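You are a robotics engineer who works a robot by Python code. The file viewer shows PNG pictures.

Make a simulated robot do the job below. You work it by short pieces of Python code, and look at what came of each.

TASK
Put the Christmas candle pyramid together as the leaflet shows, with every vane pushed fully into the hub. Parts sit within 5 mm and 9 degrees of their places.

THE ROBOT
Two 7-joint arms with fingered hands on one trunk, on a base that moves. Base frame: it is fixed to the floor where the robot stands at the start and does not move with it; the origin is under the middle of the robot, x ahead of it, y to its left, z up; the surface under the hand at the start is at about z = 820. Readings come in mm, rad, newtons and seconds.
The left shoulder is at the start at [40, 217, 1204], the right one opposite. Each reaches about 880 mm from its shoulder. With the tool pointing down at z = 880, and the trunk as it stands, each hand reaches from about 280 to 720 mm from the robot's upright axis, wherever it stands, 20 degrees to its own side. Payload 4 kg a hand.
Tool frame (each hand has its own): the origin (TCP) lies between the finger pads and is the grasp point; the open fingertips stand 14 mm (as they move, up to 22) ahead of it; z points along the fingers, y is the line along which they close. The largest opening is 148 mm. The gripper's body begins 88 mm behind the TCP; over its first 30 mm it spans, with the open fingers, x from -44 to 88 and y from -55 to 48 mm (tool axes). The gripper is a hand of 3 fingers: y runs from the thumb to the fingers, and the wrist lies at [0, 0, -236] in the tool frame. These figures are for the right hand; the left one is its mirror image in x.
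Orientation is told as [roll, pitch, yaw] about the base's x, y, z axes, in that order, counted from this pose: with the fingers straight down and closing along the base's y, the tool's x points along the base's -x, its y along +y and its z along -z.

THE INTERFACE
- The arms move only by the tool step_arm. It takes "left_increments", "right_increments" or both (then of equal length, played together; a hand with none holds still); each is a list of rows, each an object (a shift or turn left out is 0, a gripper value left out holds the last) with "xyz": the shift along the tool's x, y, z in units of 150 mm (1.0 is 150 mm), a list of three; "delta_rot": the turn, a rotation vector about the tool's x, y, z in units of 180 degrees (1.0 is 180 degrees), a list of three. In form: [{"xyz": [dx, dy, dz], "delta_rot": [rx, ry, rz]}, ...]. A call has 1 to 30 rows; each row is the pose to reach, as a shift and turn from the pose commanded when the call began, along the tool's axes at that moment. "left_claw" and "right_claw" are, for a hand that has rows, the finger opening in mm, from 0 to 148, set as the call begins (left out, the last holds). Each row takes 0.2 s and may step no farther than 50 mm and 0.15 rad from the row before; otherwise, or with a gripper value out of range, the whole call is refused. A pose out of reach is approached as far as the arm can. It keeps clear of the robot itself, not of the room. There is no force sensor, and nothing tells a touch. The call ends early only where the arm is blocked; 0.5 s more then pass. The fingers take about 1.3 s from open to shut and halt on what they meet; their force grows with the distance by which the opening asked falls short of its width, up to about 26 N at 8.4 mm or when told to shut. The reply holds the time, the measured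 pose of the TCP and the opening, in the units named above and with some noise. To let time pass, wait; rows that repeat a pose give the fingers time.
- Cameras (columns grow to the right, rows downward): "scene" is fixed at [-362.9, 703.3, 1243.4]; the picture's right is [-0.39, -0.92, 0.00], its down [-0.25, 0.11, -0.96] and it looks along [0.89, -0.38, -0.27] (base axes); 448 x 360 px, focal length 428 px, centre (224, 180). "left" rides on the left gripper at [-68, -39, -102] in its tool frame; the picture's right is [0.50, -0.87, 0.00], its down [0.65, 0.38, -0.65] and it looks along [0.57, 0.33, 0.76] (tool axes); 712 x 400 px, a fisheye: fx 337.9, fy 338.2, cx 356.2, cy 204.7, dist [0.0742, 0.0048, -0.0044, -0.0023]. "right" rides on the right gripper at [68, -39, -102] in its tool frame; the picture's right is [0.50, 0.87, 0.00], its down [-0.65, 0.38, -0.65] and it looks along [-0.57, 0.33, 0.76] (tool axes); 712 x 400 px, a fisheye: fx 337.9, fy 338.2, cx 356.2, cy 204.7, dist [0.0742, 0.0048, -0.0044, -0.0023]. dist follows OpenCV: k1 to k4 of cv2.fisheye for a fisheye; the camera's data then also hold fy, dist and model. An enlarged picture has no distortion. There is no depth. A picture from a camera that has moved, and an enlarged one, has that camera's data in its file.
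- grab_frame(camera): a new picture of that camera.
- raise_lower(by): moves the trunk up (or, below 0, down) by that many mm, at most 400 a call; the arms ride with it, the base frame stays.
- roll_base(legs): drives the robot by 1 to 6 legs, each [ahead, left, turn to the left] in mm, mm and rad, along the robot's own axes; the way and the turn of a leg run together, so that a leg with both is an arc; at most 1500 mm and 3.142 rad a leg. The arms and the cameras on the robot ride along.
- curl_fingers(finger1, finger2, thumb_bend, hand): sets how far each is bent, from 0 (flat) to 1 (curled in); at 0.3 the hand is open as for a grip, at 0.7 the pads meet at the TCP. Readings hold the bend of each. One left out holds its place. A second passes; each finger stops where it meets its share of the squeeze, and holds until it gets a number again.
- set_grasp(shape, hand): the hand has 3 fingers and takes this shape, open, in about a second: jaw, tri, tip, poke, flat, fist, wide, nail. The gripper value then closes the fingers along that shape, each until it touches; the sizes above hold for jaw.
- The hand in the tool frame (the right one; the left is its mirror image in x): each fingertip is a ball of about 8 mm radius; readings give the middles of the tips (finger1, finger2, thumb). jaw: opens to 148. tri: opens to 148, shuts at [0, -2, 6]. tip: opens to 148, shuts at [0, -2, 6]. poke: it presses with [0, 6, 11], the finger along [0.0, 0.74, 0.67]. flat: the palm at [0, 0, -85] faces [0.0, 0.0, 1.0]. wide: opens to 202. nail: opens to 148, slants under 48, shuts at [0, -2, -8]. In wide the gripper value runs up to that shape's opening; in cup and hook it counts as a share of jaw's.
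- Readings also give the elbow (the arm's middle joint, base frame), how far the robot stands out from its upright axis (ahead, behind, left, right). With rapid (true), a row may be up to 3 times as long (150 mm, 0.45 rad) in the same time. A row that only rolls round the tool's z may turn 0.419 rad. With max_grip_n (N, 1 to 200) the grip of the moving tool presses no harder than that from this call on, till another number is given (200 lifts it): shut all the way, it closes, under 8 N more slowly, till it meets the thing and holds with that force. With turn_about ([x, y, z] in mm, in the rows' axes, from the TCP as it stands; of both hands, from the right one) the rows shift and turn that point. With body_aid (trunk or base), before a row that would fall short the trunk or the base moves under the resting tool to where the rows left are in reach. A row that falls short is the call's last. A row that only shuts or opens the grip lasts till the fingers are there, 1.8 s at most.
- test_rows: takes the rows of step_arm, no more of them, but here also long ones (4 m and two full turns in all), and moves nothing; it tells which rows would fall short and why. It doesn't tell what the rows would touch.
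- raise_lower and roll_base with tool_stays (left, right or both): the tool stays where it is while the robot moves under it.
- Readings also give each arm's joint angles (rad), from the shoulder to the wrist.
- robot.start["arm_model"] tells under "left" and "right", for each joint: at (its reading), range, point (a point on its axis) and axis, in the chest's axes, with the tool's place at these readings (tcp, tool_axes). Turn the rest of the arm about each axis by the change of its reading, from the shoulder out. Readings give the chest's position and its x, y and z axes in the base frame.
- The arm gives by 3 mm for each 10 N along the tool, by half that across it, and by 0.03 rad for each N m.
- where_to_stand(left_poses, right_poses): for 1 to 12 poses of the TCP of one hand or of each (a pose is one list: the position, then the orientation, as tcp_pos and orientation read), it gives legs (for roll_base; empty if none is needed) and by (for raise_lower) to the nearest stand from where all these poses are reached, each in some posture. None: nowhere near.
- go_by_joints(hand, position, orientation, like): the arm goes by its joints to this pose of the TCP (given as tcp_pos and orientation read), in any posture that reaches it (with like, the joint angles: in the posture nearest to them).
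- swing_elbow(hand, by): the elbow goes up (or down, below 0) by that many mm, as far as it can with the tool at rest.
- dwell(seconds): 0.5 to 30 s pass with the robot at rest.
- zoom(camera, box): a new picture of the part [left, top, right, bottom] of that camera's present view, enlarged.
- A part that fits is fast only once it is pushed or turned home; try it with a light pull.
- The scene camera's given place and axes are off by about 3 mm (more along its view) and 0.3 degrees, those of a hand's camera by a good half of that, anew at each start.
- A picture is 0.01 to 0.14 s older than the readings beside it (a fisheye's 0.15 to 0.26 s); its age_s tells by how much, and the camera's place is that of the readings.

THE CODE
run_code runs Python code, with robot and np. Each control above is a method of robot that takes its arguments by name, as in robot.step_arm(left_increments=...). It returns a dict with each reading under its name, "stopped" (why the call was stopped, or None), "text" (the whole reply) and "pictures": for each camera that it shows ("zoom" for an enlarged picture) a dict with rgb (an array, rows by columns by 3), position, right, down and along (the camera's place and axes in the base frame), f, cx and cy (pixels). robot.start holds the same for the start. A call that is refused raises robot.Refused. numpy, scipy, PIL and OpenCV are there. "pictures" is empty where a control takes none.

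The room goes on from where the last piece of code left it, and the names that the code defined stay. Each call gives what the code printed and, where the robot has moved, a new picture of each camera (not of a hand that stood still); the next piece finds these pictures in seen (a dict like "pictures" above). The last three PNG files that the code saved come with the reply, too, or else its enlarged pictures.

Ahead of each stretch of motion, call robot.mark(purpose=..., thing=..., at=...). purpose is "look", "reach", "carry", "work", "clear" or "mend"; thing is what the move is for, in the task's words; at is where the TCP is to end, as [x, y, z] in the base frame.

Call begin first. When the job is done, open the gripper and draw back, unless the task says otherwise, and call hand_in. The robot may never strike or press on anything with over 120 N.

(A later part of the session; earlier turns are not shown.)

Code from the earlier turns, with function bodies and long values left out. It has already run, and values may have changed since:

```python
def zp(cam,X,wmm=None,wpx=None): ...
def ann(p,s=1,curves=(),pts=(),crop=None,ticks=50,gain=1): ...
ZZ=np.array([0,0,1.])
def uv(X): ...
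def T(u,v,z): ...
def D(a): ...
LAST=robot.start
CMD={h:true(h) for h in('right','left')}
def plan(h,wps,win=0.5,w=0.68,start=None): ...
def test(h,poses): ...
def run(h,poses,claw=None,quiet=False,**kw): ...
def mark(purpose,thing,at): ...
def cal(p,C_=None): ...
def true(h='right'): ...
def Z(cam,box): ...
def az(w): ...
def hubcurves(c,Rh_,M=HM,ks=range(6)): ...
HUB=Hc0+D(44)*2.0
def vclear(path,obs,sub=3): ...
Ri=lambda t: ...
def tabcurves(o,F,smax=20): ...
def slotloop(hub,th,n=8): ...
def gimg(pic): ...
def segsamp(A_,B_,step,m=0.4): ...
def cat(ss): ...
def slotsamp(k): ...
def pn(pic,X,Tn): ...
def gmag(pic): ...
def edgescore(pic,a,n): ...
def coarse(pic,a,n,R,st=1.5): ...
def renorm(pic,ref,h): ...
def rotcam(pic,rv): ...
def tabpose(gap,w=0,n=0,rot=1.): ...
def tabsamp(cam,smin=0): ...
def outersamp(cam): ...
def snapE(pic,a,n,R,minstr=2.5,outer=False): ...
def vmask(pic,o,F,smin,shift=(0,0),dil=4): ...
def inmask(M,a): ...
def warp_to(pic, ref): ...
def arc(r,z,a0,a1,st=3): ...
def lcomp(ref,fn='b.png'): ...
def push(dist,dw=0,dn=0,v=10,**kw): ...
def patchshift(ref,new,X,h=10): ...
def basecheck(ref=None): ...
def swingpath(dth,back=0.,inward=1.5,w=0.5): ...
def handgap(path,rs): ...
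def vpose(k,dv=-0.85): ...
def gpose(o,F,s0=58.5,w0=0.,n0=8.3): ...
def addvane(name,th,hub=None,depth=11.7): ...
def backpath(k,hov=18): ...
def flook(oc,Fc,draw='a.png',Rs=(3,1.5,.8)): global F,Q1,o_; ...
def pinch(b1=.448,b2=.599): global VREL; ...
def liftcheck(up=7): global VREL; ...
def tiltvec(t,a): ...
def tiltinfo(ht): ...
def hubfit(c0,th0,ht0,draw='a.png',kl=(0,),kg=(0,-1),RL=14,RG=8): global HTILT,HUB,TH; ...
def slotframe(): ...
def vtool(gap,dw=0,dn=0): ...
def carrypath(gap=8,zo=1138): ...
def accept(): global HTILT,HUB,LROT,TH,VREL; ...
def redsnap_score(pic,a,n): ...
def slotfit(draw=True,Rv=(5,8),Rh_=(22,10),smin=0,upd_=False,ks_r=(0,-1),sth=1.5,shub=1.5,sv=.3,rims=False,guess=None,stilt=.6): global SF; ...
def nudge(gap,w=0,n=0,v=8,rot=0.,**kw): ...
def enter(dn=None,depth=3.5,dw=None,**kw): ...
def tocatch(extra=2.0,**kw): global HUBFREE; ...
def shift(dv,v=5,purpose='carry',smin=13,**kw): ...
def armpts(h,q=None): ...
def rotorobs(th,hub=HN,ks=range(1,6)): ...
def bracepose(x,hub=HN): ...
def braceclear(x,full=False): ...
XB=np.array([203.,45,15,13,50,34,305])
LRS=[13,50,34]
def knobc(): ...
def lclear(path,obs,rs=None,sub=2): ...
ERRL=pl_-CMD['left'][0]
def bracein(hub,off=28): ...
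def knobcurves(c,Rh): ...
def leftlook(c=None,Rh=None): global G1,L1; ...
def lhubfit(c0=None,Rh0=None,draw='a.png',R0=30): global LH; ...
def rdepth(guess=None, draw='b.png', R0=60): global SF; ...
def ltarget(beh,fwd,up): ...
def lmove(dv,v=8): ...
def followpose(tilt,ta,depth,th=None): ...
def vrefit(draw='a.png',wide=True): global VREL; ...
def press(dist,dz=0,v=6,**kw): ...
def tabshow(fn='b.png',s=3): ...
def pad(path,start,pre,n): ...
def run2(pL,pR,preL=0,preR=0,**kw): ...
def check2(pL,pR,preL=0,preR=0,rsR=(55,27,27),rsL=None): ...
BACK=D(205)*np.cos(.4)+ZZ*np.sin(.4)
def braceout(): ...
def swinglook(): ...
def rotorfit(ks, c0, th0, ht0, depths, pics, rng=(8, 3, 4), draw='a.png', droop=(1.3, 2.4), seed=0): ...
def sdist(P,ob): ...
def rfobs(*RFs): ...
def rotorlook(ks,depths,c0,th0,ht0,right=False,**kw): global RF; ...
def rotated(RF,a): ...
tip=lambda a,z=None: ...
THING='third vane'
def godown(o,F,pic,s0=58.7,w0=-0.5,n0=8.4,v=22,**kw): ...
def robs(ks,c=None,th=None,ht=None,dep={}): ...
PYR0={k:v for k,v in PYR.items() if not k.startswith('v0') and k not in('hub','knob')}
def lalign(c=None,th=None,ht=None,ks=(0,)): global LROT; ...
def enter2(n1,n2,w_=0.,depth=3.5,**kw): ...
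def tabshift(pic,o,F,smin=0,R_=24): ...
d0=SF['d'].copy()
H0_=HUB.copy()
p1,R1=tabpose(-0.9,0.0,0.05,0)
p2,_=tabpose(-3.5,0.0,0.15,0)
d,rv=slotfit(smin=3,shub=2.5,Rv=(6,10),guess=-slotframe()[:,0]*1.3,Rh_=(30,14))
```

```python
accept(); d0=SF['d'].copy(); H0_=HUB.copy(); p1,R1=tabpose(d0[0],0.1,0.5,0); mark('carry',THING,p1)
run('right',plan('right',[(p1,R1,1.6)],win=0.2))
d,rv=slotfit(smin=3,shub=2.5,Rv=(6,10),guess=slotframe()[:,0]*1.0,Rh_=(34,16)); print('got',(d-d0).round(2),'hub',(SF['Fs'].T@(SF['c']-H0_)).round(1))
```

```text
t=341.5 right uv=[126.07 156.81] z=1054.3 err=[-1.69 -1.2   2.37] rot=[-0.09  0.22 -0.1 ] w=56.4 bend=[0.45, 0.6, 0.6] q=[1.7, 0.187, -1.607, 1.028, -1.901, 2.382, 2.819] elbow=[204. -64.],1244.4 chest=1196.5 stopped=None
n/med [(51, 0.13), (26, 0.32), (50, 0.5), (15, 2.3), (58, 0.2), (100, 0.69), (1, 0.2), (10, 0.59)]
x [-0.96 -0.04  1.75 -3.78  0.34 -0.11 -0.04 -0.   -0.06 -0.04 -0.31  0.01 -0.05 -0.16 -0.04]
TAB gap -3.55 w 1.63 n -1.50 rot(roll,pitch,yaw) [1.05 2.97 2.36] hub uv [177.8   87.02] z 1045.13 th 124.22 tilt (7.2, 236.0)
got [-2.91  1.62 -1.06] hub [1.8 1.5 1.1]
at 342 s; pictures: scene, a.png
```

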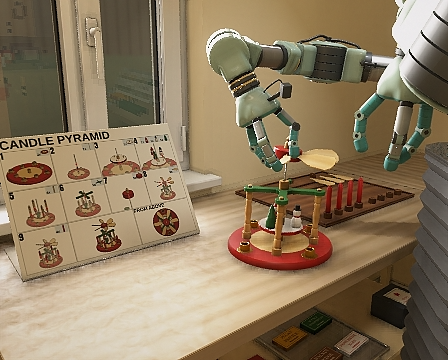

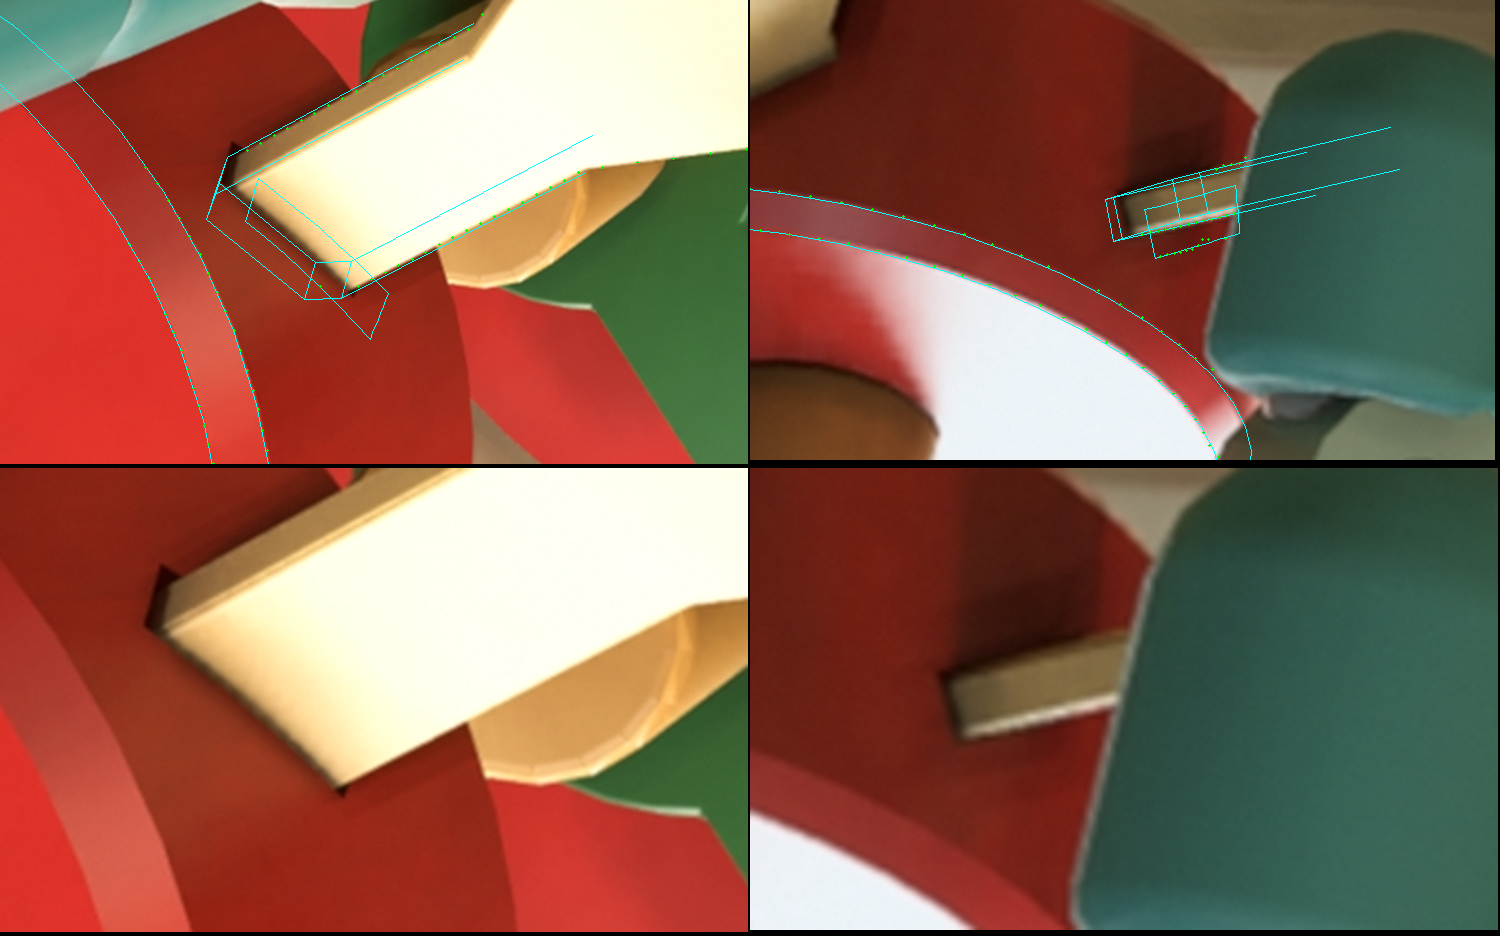

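```python
d,rv=slotfit(smin=5,rims=True,shub=2.5,sth=1.,stilt=1,Rv=(6,10),guess=slotframe()[:,0]*2.0,Rh_=(20,16))
print(XB, ERRL, LRS, BACK)
pL,pb,Rb,back=bracein(SF['c'])
OB={**PYR0,**robs((1,2),c=SF['c'],th=SF['th'],ht=SF['ht'],dep={2:11.7}),'held':('plate',SF['o'],SF['F'])}
test('left',pL); print(lclear(pL,OB)); print(lclear(pL+[(pb,Rb)],OB)); print(uv(pb),pb[2])
```

```text
n/med [(48, 0.11), (18, 0.21), (51, 0.45), (20, 2.22), (91, 0.29), (91, 0.29)]
x [ 0.25 -1.2   1.28  0.28 -0.42 -0.16 -0.07 -0.06 -0.19 -0.29 -0.42  0.07 -0.25 -0.15 -0.  ]
TAB gap -2.82 w 0.02 n 0.07 rot(roll,pitch,yaw) [ 0.28  0.05 -0.59] hub uv [178.07  86.38] z 1044.70 th 128.28 tilt (6.52, 233.0)
[203.  45.  15.  13.  50.  34. 305.] [-3.1  -1.2   0.69] [13, 50, 34] [-0.71 -0.58  0.39]
14 rows: every row is in reach
left fingertips at the last pose, as now bent (base frame): [[444.0, 172.0, 1079.0], [490.0, 142.0, 1098.0], [452.0, 205.0, 1105.0]]
[(8.8, 'knob', 'f1t', 13), (12.2, 'hub', 'f1t', 13), (25.3, 'V2', 'f1t', 13), (28.9, 'Rthm', 'thd', 10), (31.1, 'V1', 'f1t', 13), (31.5, 'rfore', 'body', 13), (37.4, 'shaft', 'f1t', 13)]
[(-1.8, 'knob', 'f1d', 14), (1.3, 'hub', 'f1t', 14), (15.0, 'V2', 'f1d', 14), (21.1, 'V1', 'f1d', 14), (21.7, 'shaft', 'f1t', 14), (23.0, 'rfore', 'body', 14), (28.9, 'Rthm', 'thd', 10)]
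[199.28  67.88] 1081.1299786195752
at 342 s; pictures: scene, a.png
```

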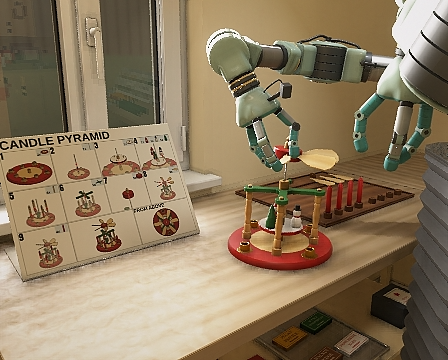

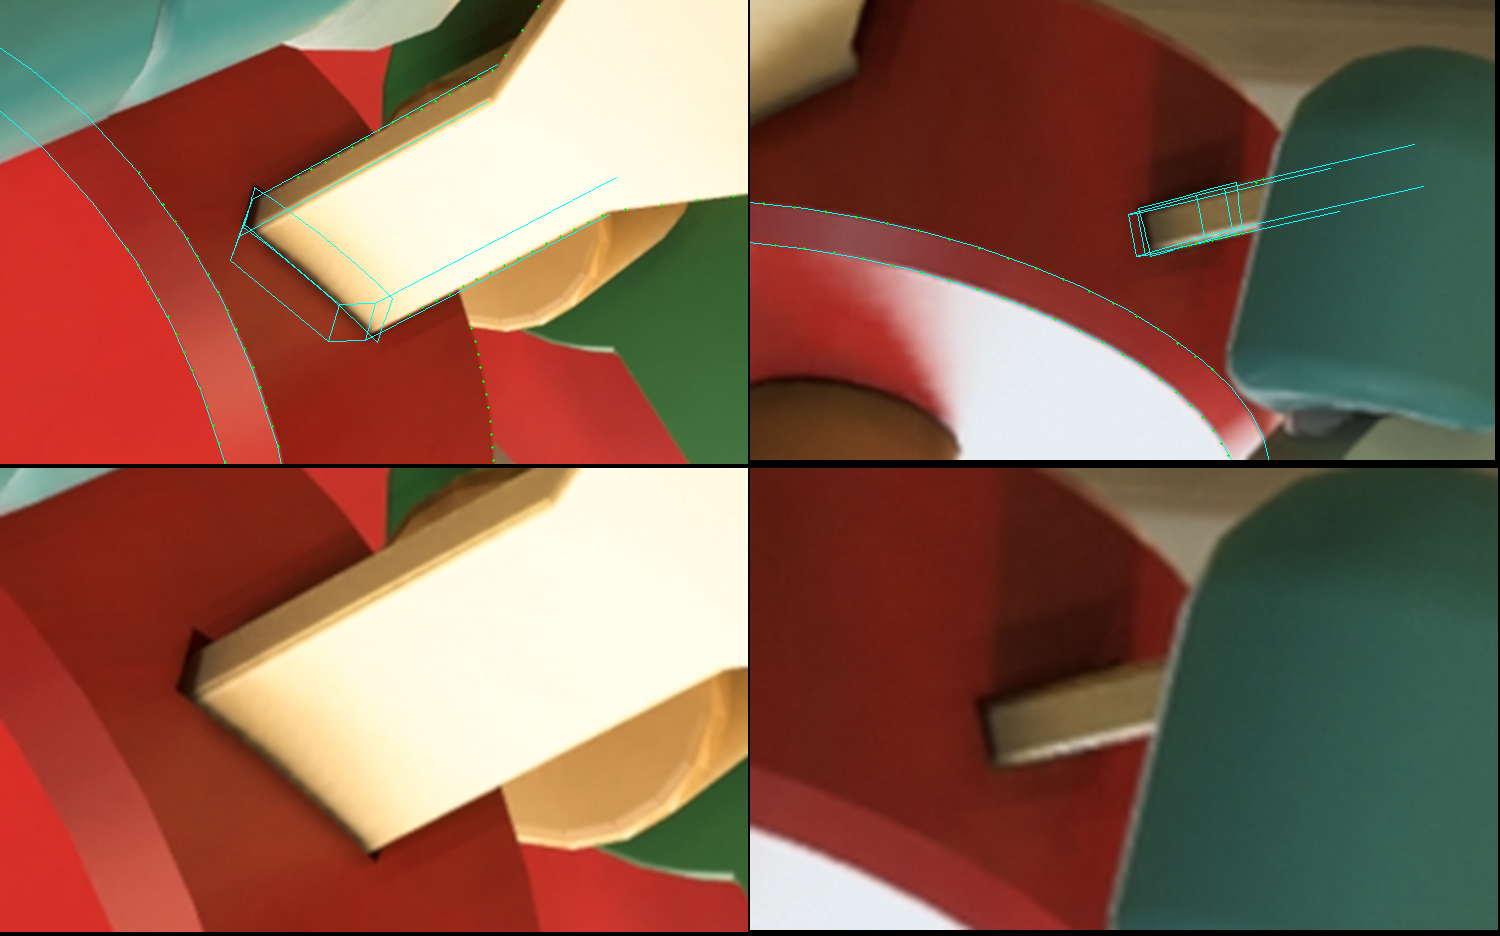

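```python
accept()
def knobhub(): return SF['c']+(SF['Rh'][:,2]-ZZ)*24
pL,pb,Rb,back=bracein(knobhub(),off=28); print(lclear(pL,OB))
mark('reach','steady the hub by its knob',pb); run('left',pL); lhubfit()
```

```text
[(9.9, 'knob', 'tht', 13), (12.0, 'hub', 'f1t', 13), (25.5, 'V2', 'f1t', 13), (30.6, 'Rthm', 'thd', 10), (32.2, 'V1', 'f1t', 13), (32.7, 'rfore', 'body', 13), (39.6, 'shaft', 'f1t', 13)]
t=345.4 left uv=[174.41  53.62] z=1091.8 err=[ 0.41 -1.11 -0.07] rot=[-0.02  0.21  0.16] w=27.5 bend=[0.67, 0.47, 0.56] q=[1.897, -0.033, -1.651, 1.995, -2.634, 1.735, 1.99] elbow=[-111.  227.],1310.1 chest=1197.3 stopped=None
n 186 med 0.18 x [-1.75 -0.35  0.85 -0.07 -0.28] f1: r 28.3 az 260 above top 24.4; behind(307) 19.3 fwd(37) -20.4
at 345 s; pictures: scene, left, a.png
```

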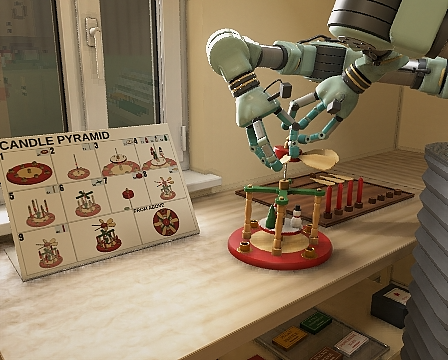

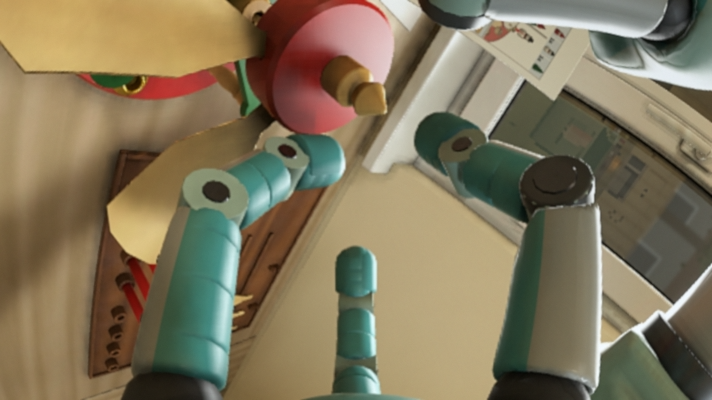

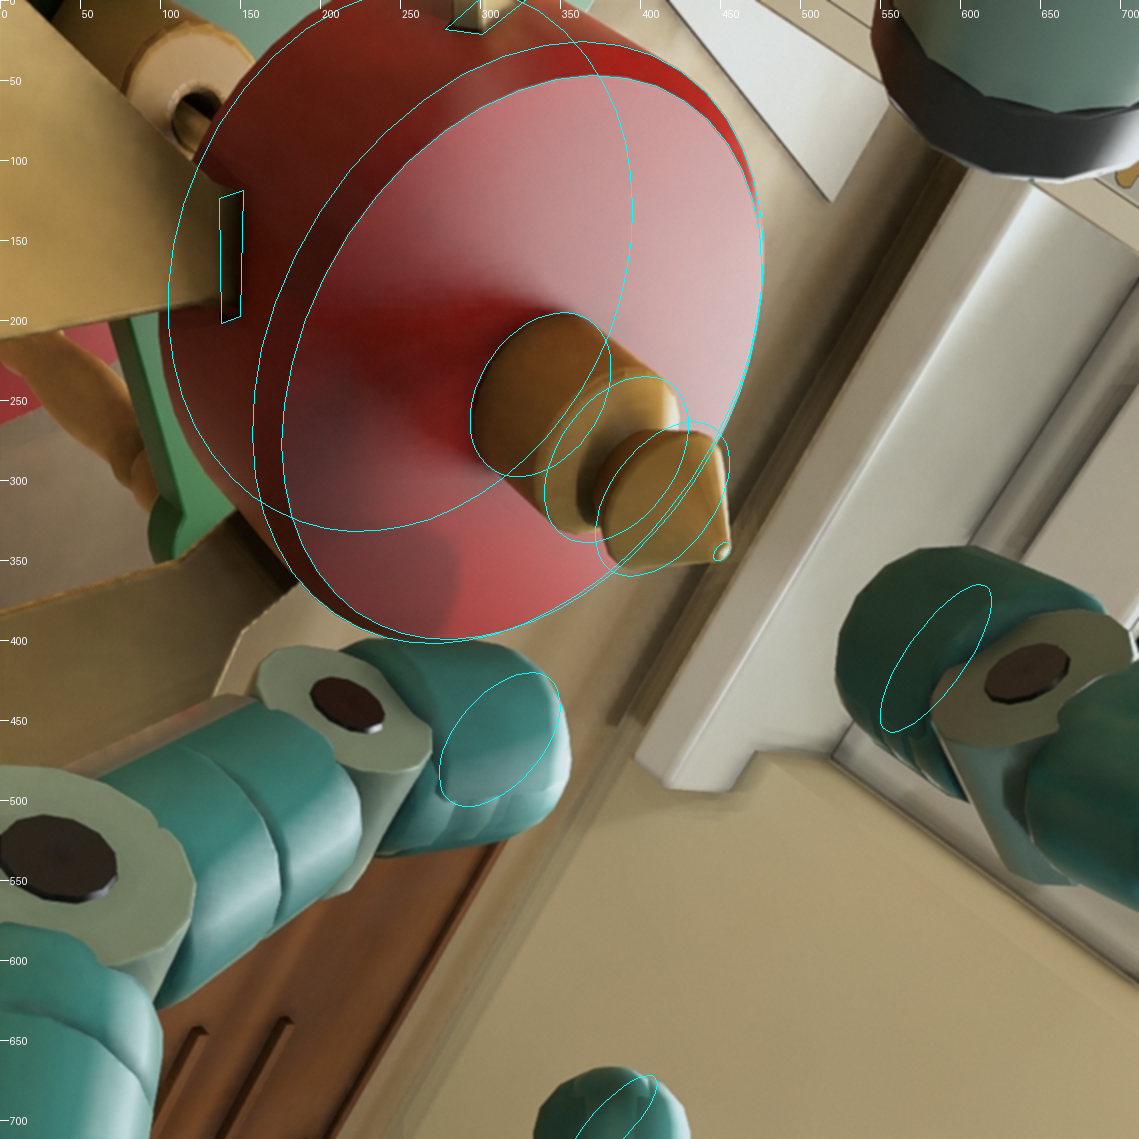

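```python
pt_=ltarget(19.5,-1.5,14.5); p,R=CMD['left']; path=plan('left',[(pt_+D(307)*1.5-D(37)*5,R,30),(pt_,R,15)],win=0.3)
print(lclear(path,OB)); mark('reach','steady the hub by its knob',pt_); run('left',path); lhubfit(LH['c'],LH['Rh'],R0=16)
```

```text
[(-1.9, 'knob', 'f1t', 6), (5.1, 'hub', 'f1t', 6), (18.2, 'V2', 'f1d', 6), (22.2, 'V1', 'f1d', 6), (23.1, 'shaft', 'f1t', 6), (26.2, 'rfore', 'body', 6), (28.9, 'Rbody', 'thm', 6)]
t=347.0 left uv=[188.35  65.93] z=1084.6 err=[-1.55 -1.45 -0.24] rot=[-0.08  0.22  0.11] w=27.5 bend=[0.67, 0.47, 0.56] q=[1.868, -0.024, -1.663, 1.941, -2.639, 1.693, 1.957] elbow=[-112.  233.],1300.0 chest=1197.3 stopped=None
n 176 med 0.27 x [ 0.73 -0.09 -0.82 -0.2   0.1 ] f1: r 18.5 az 296 above top 15.3; behind(307) 18.1 fwd(37) -3.7
at 347 s; pictures: scene, left, a.png
```

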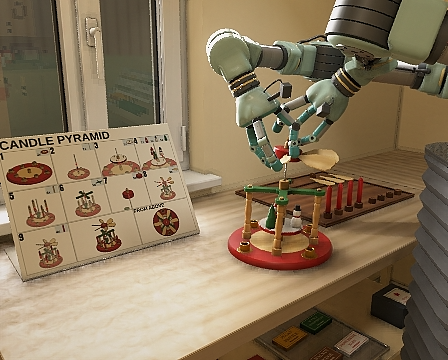

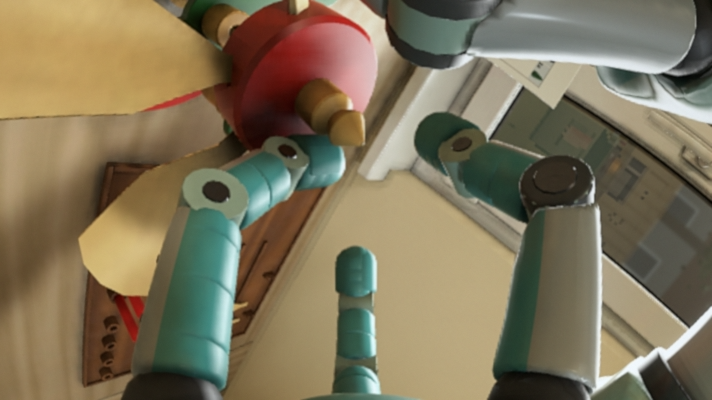

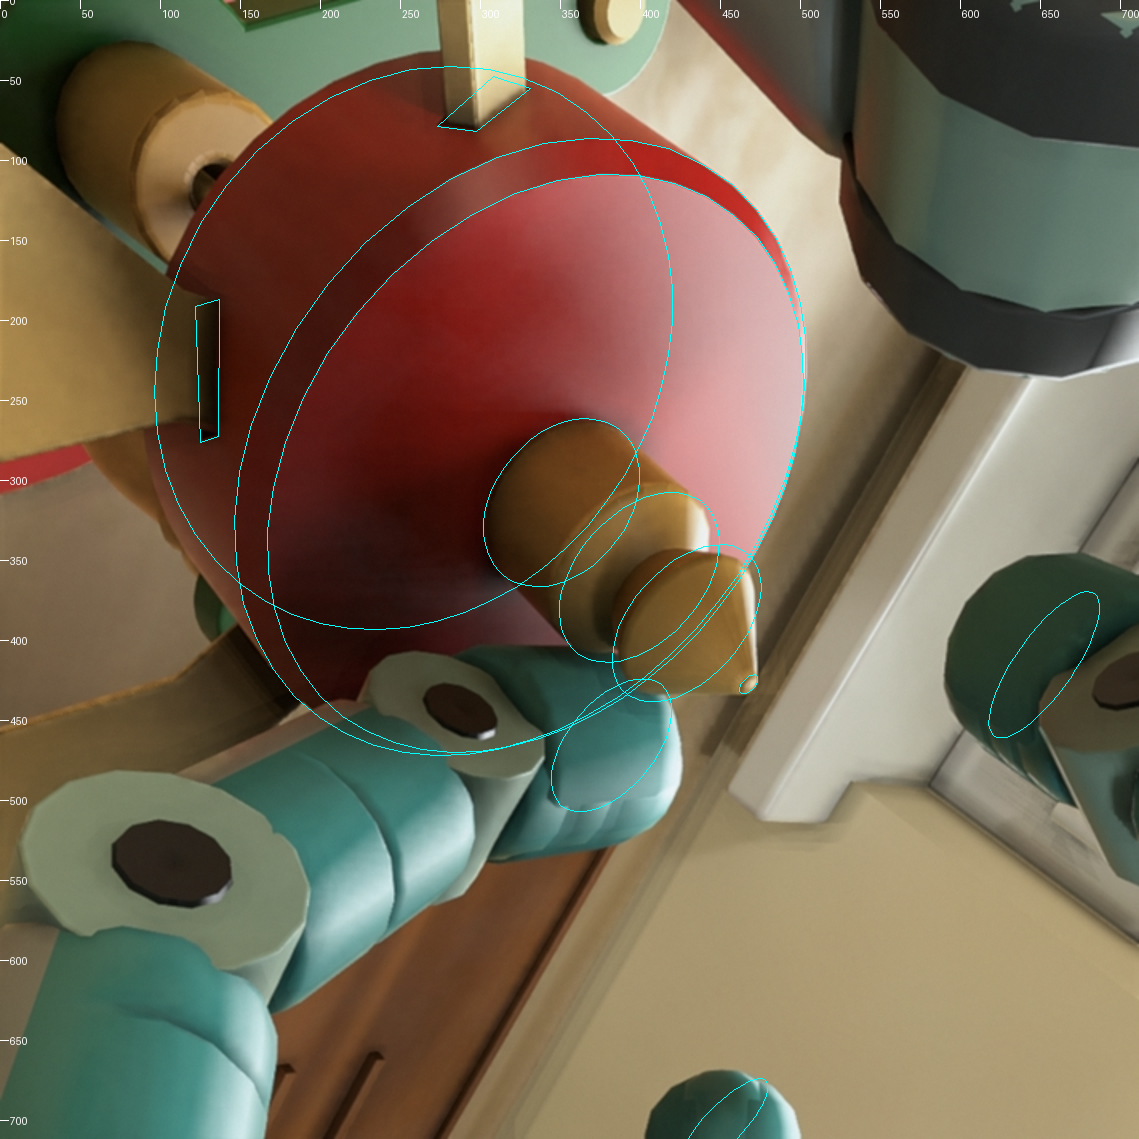

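```python
def push(dist,dz=None,dw=0.,v=7,guess=None,**kw):
    p,R=CMD['right']; ax=SF['Fs'][:,0]; dv=-ax*dist+(ZZ*dz if dz else 0)+D(az(ax)+90)*dw; mark('work',THING+' into the hub',p+dv); g0=-SF['d'][0]
    run('right',plan('right',[(p+dv,R,v)],win=0.2),**kw)
    vrefit(draw=None,wide=False); g=rdepth(min(g0+dist*.7,18) if guess is None else guess); print('tilt',tiltinfo(SF['ht']),'th',round(SF['th'],1),LAST['left_fingertips'][0]); lhubfit(LH['c'],LH['Rh'],R0=24)
push(9)
```

```text
t=349.1 right uv=[132.67 148.57] z=1053.9 err=[-0.42 -2.1   2.25] rot=[-0.06  0.29 -0.05] w=56.4 bend=[0.45, 0.6, 0.6] q=[1.702, 0.213, -1.606, 1.056, -1.899, 2.381, 2.824] elbow=[212. -69.],1243.5 chest=1197.3 stopped=None
vane moved [ 0.37 -0.73 -1.01  0.   -0.78  0.64] n 87 med 0.38
tool in vane [57.97  1.02  8.26] tips [array([113.2,  -1.5,   1.4]), array([ 44. , -21. ,   2.7]), array([46. , 25. ,  2.5])] gaps [-0.6, -2.8, 0.1] r [55.3 26.1 26.8]
vane az 128.2 pitch 2.5 slant 29.3 z at mouth 1045.2
depth 10.53 x [-0.02  0.18  0.27  0.05  0.3  -0.24  1.41 -0.06  0.01  0.26  0.89 -0.12] n [37, 50, 80] hub [179.5  85.3] 1044.9
tilt (5.82, 231.0) th 128.4 [-11.7, 6.6, 7.1]
n 152 med 0.41 x [ 1.81 -3.08  0.51 -0.99 -0.21] f1: r 15.4 az 297 above top 14.2; behind(307) 15.1 fwd(37) -2.6
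at 349 s; pictures: scene, right, b.png, a.png
```

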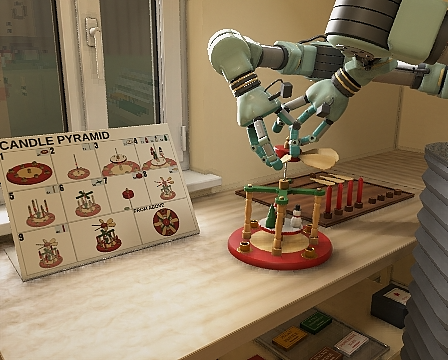

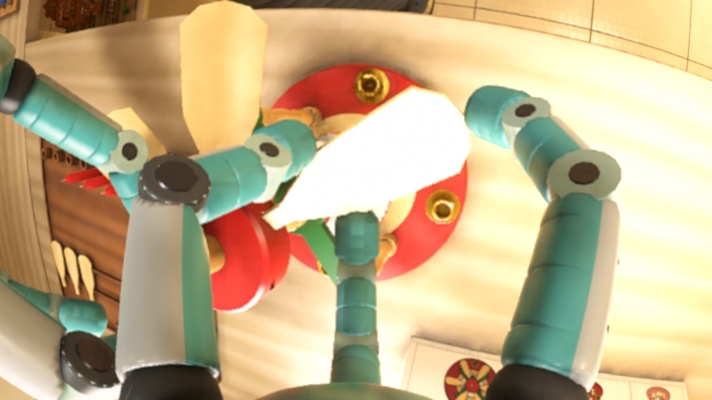

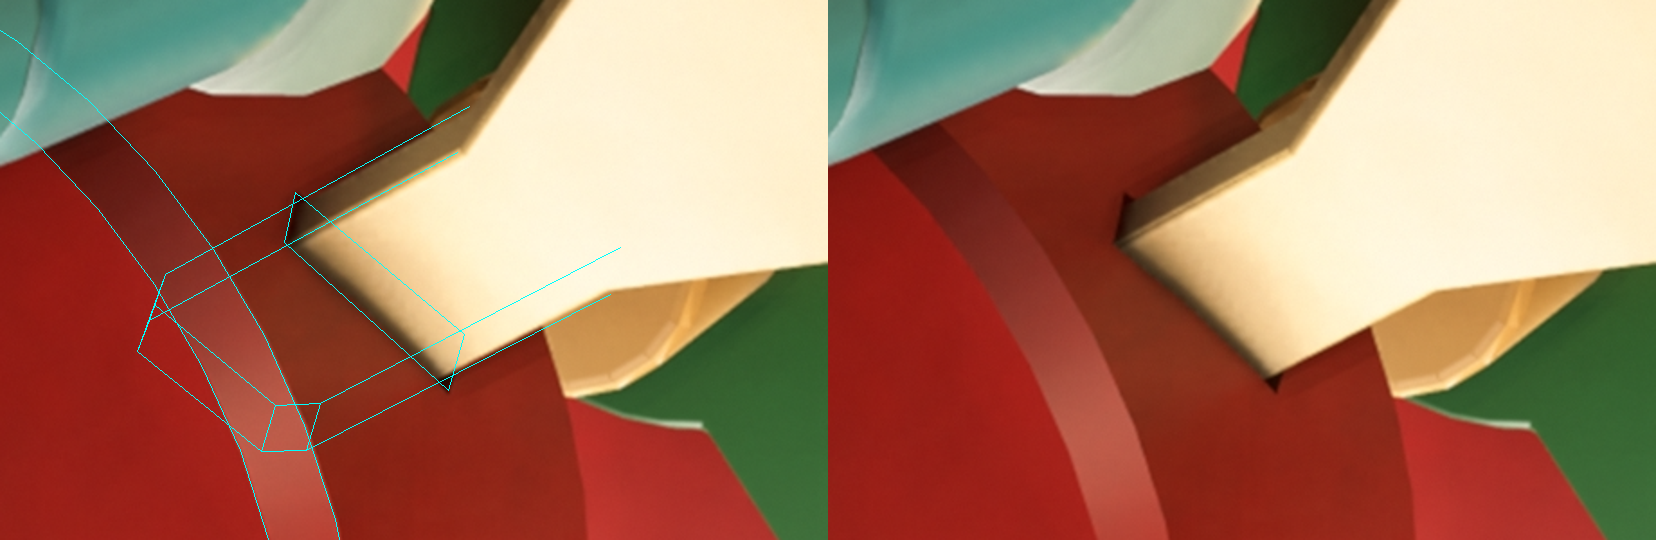

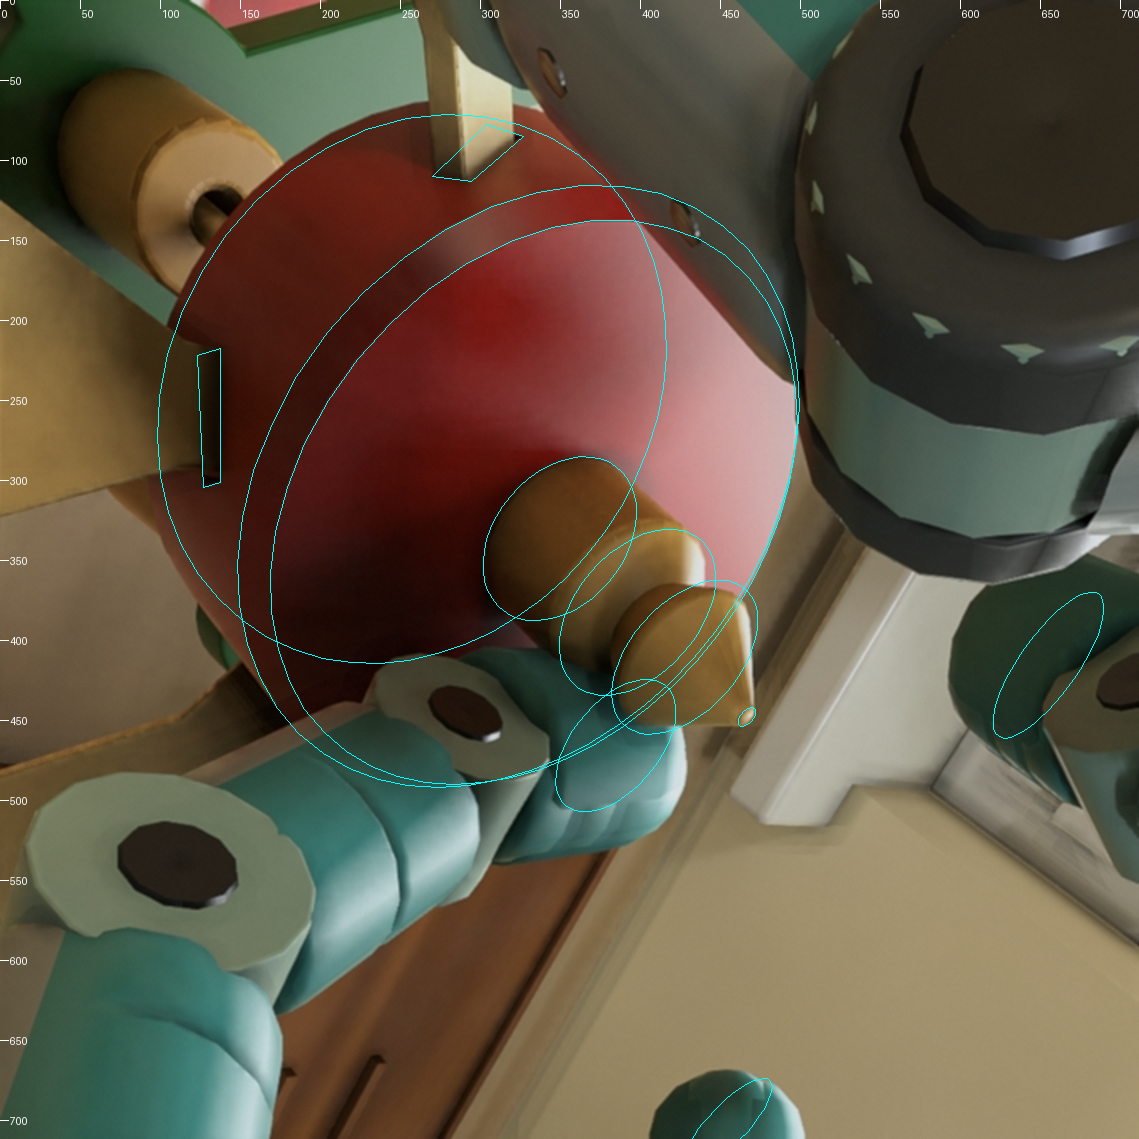

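```python
push(8,v=6)
```

```text
t=351.1 right uv=[136.77 144.21] z=1052.9 err=[-1.74 -0.47  1.38] rot=[-0.03  0.34 -0.1 ] w=56.6 bend=[0.44, 0.6, 0.6] q=[1.702, 0.229, -1.607, 1.07, -1.899, 2.379, 2.82] elbow=[215. -75.],1242.8 chest=1197.3 stopped=None
vane moved [ 0.38 -0.24 -0.25  0.79 -0.38  0.36] n 87 med 0.39
tool in vane [57.65  1.14  8.25] tips [array([112.7,  -3.1,   2.4]), array([ 44. , -20.8,   2.6]), array([45.8, 25.1,  2.2])] gaps [-0.7, -2.9, 0.3] r [55.3 25.8 26.8]
vane az 128.1 pitch 3.0 slant 30.0 z at mouth 1043.2
depth 15.02 x [ 0.03  0.01  0.   -0.05  0.23 -0.09 -1.1  -0.09  0.02  0.49  1.54 -0.49] n [13, 49, 83] hub [180.2  84.3] 1042.7
tilt (4.96, 232.0) th 128.5 [-11.7, 6.6, 7.1]
n 128 med 0.36 x [ 0.56  0.3   0.83 -0.33 -0.18] f1: r 15.3 az 294 above top 13.3; behind(307) 15.0 fwd(37) -3.4
at 351 s; pictures: scene, right, b.png, a.png
```

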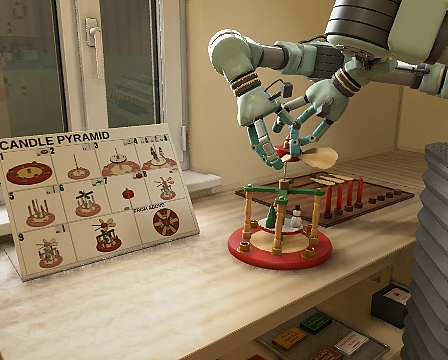

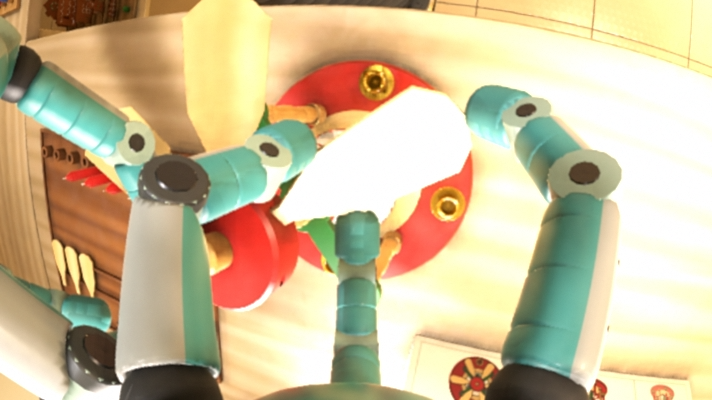

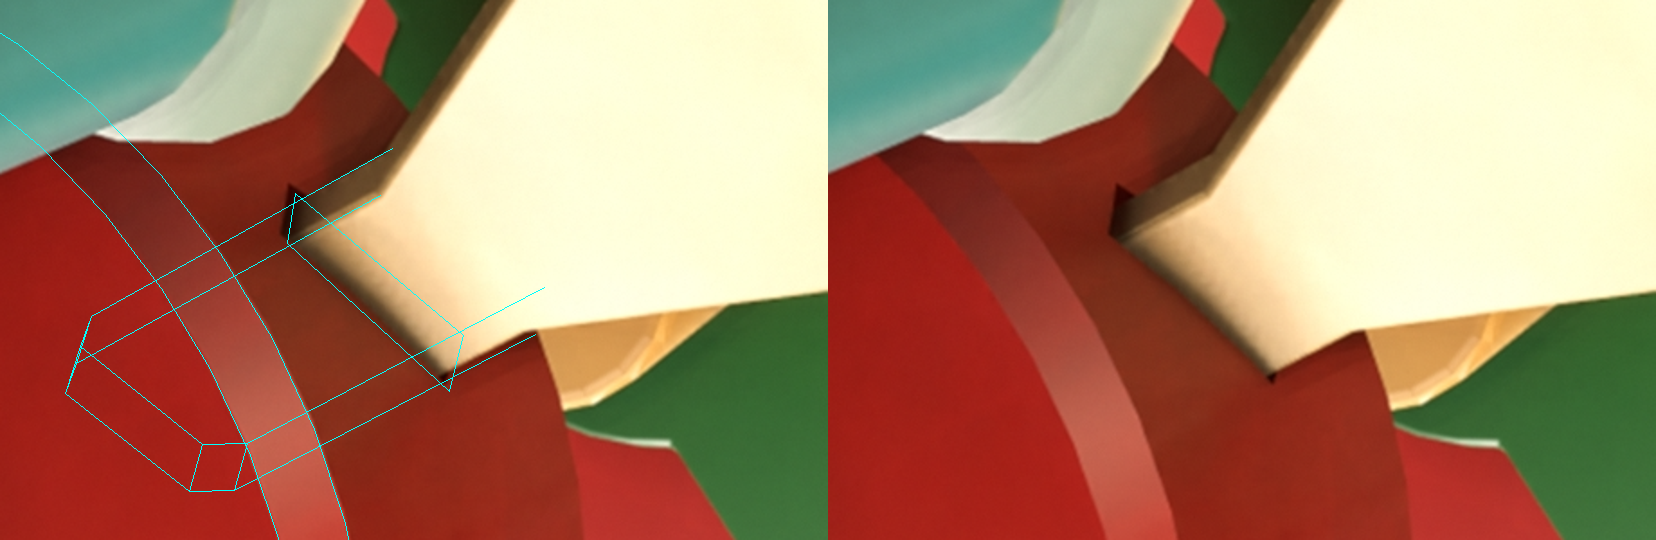

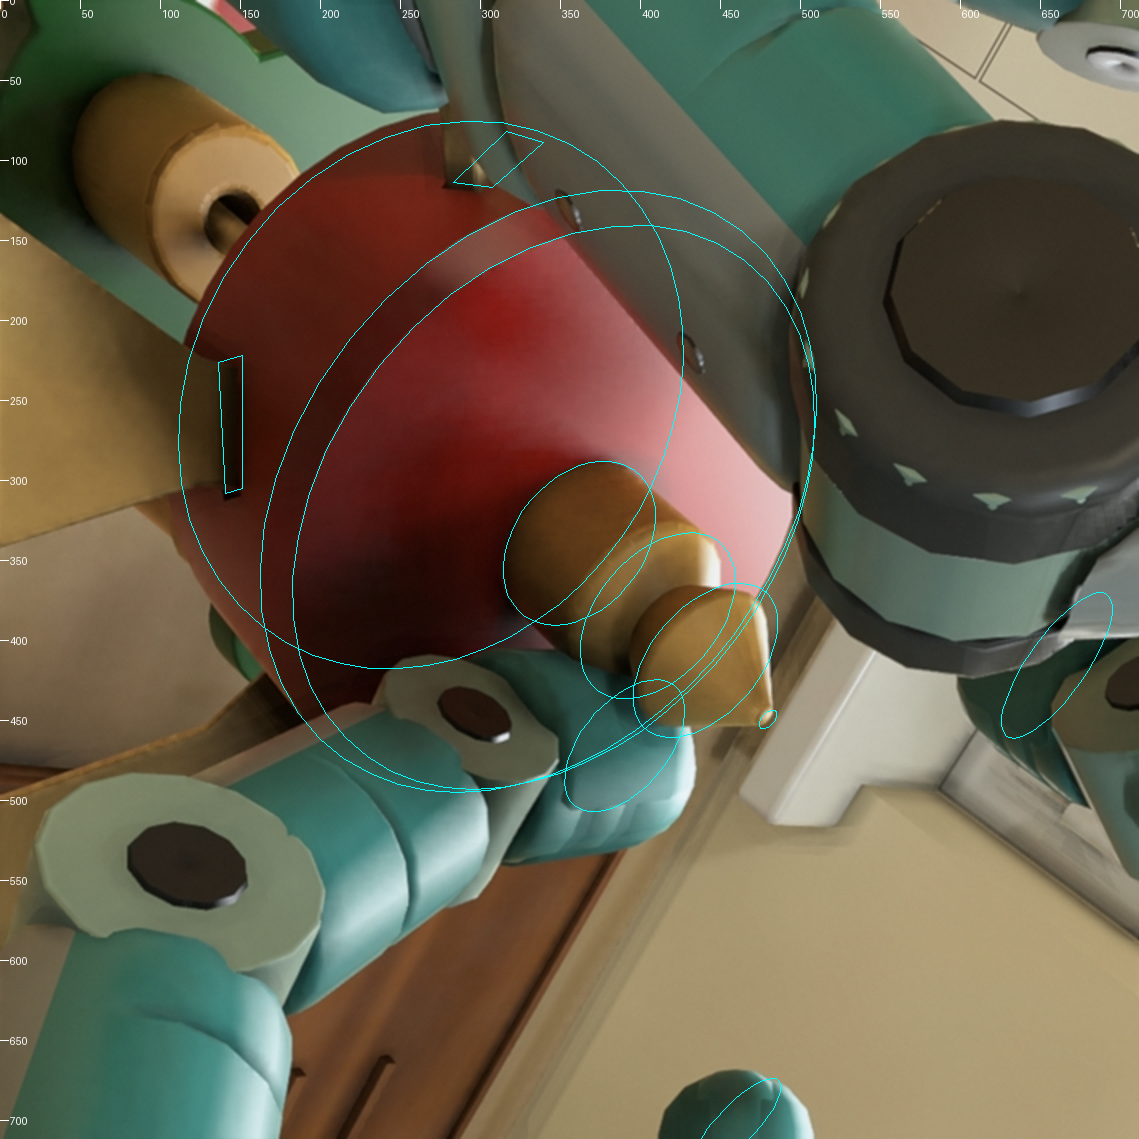

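```python
push(4.2,v=5)
```

```text
t=352.9 right uv=[140.33 139.86] z=1053.7 err=[-0.55 -1.26  2.25] rot=[-0.07  0.34 -0.24] w=58.7 bend=[0.45, 0.6, 0.59] q=[1.702, 0.243, -1.606, 1.086, -1.899, 2.379, 2.826] elbow=[217. -78.],1245.5 chest=1197.3 stopped=None
vane moved [ 0.39  0.7  -0.2   4.15 -0.4   4.15] n 35 med 0.52
tool in vane [57.27 -1.66  8.24] tips [array([111.8, -10.3,   2.5]), array([ 39.5, -22.1,   4.4]), array([46.3, 24.2,  0.4])] gaps [0.2, -0.0, -0.8] r [55.3 26.7 28.6]
vane az 131.4 pitch 5.5 slant 33.9 z at mouth 1043.3
depth 23.48 x [ 0.23 -0.38  0.17 -0.1  -0.07  0.12  5.52 -0.04  0.01  0.35  0.25  0.33] n [7, 15, 13] hub [179.1  88.4] 1040.8
tilt (5.71, 301.0) th 131.9 [-11.0, 5.8, 6.1]
n 55 med 0.92 x [-1.25 -4.79  0.27 -0.49  0.94] f1: r 12.8 az 311 above top 14.3; behind(307) 12.8 fwd(37) 0.9
at 354 s; pictures: scene, right, b.png, a.png
```

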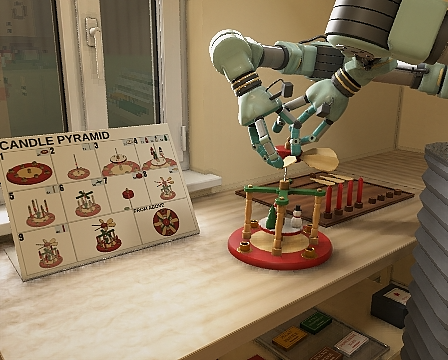

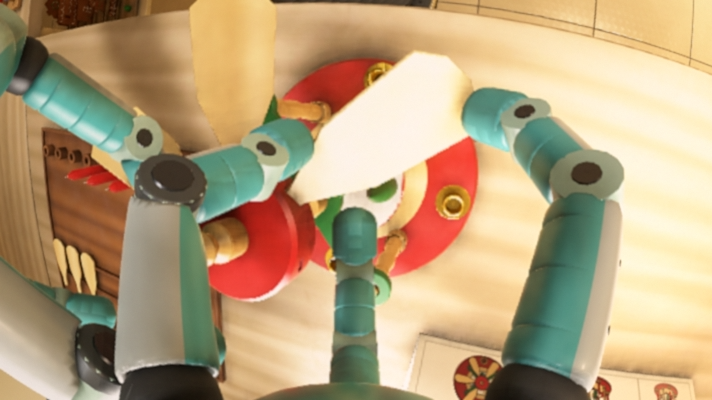

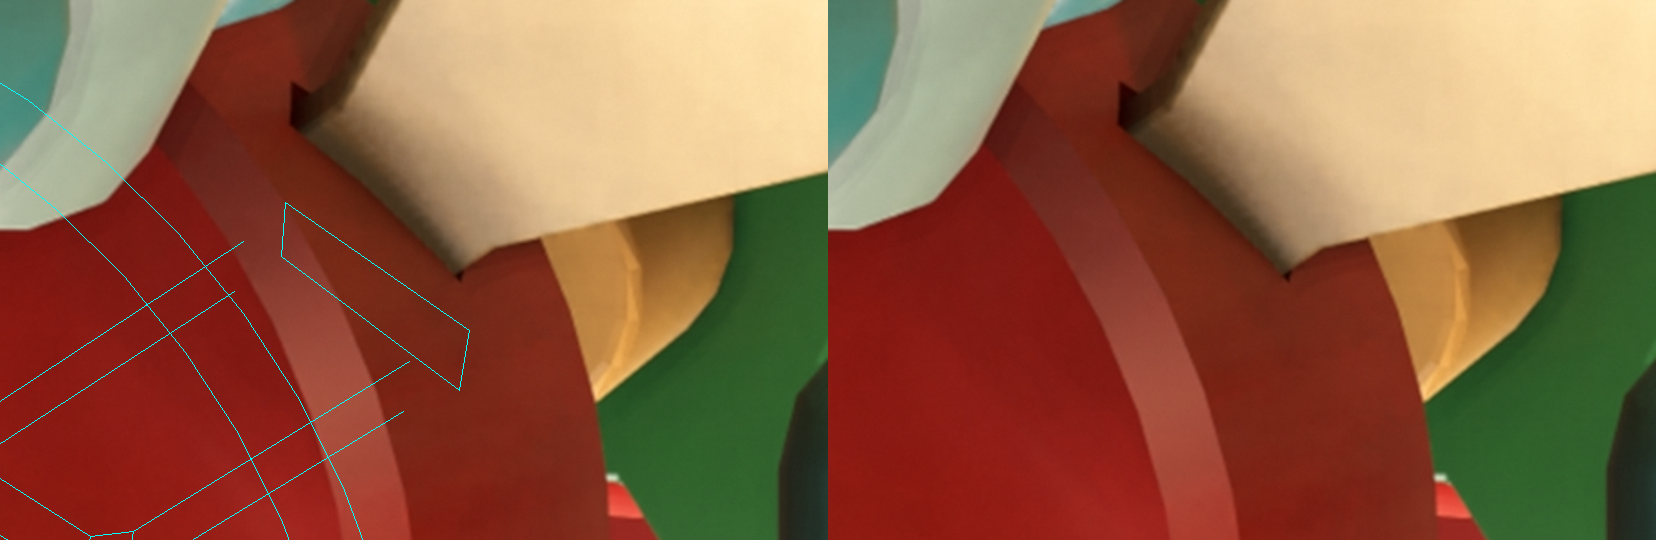

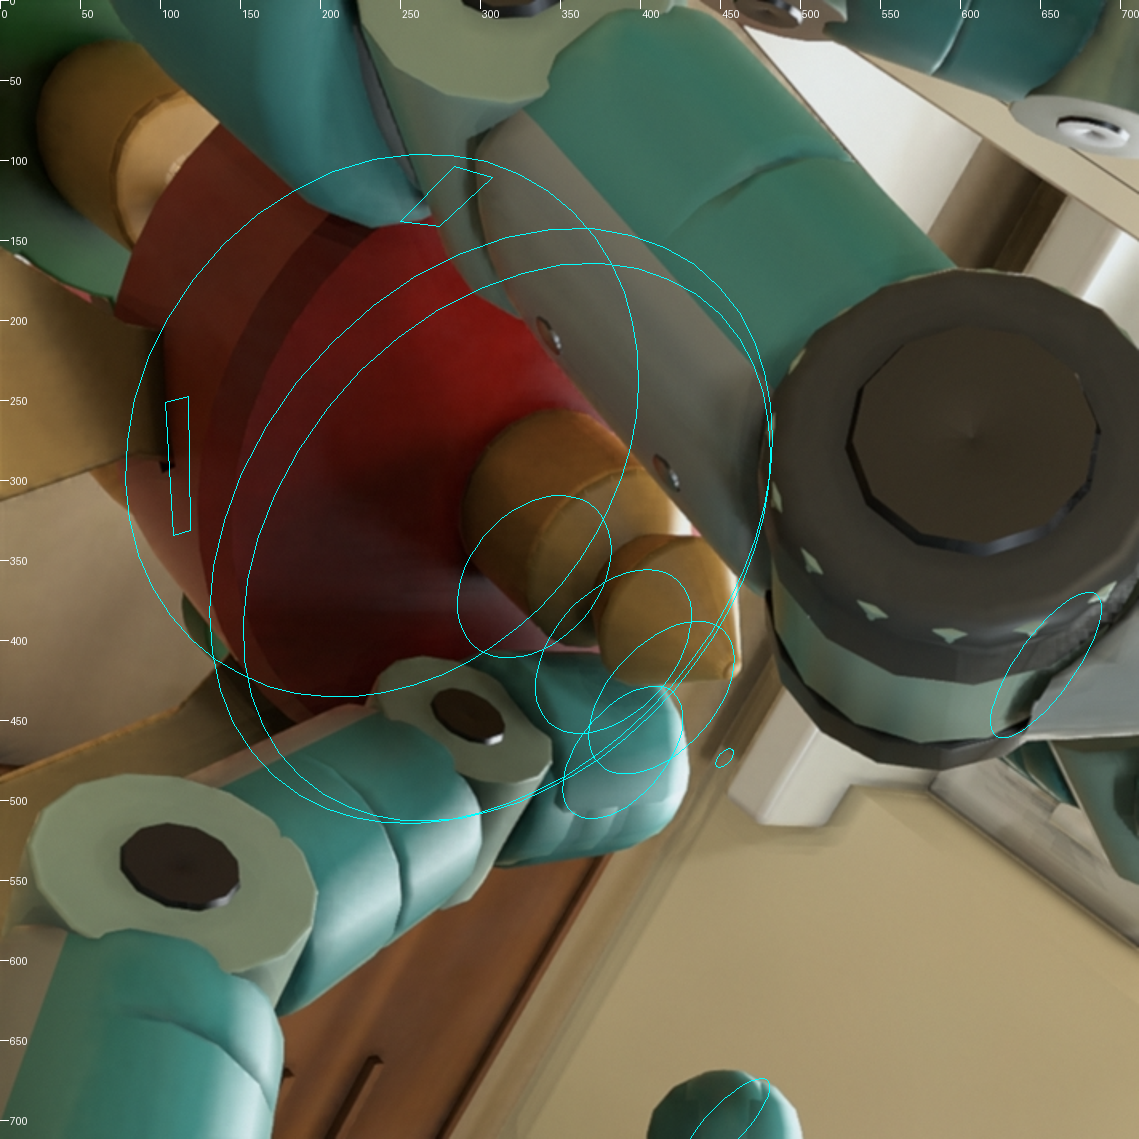

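```python
Sz=cal(zp('scene',T(178,88,1020),wpx=95)); ann(Sz,2.4,hubcurves(T(180,85,1044.5),np.c_[D(128),D(218),ZZ],ks=())[:2]).save('a.png')
true('right'); Qw=Z('right',[176,20,536,380]); ann(cal(Qw),1.4).save('b.png')
true('left'); L0=Z('left',[100,0,460,360]); ann(cal(L0),1.4).save('c.png')
print(LAST['right_fingertips'],LAST['left_fingertips'])
```

```text
[[47.6, 28.1, 5.4], [-23.9, 11.9, 5.9], [-0.1, -28.6, 5.8]] [[-11.0, 5.8, 6.1], [44.2, 25.8, 5.5], [0.6, -35.1, 5.4]]
at 354 s; pictures: a.png, b.png, c.png
```

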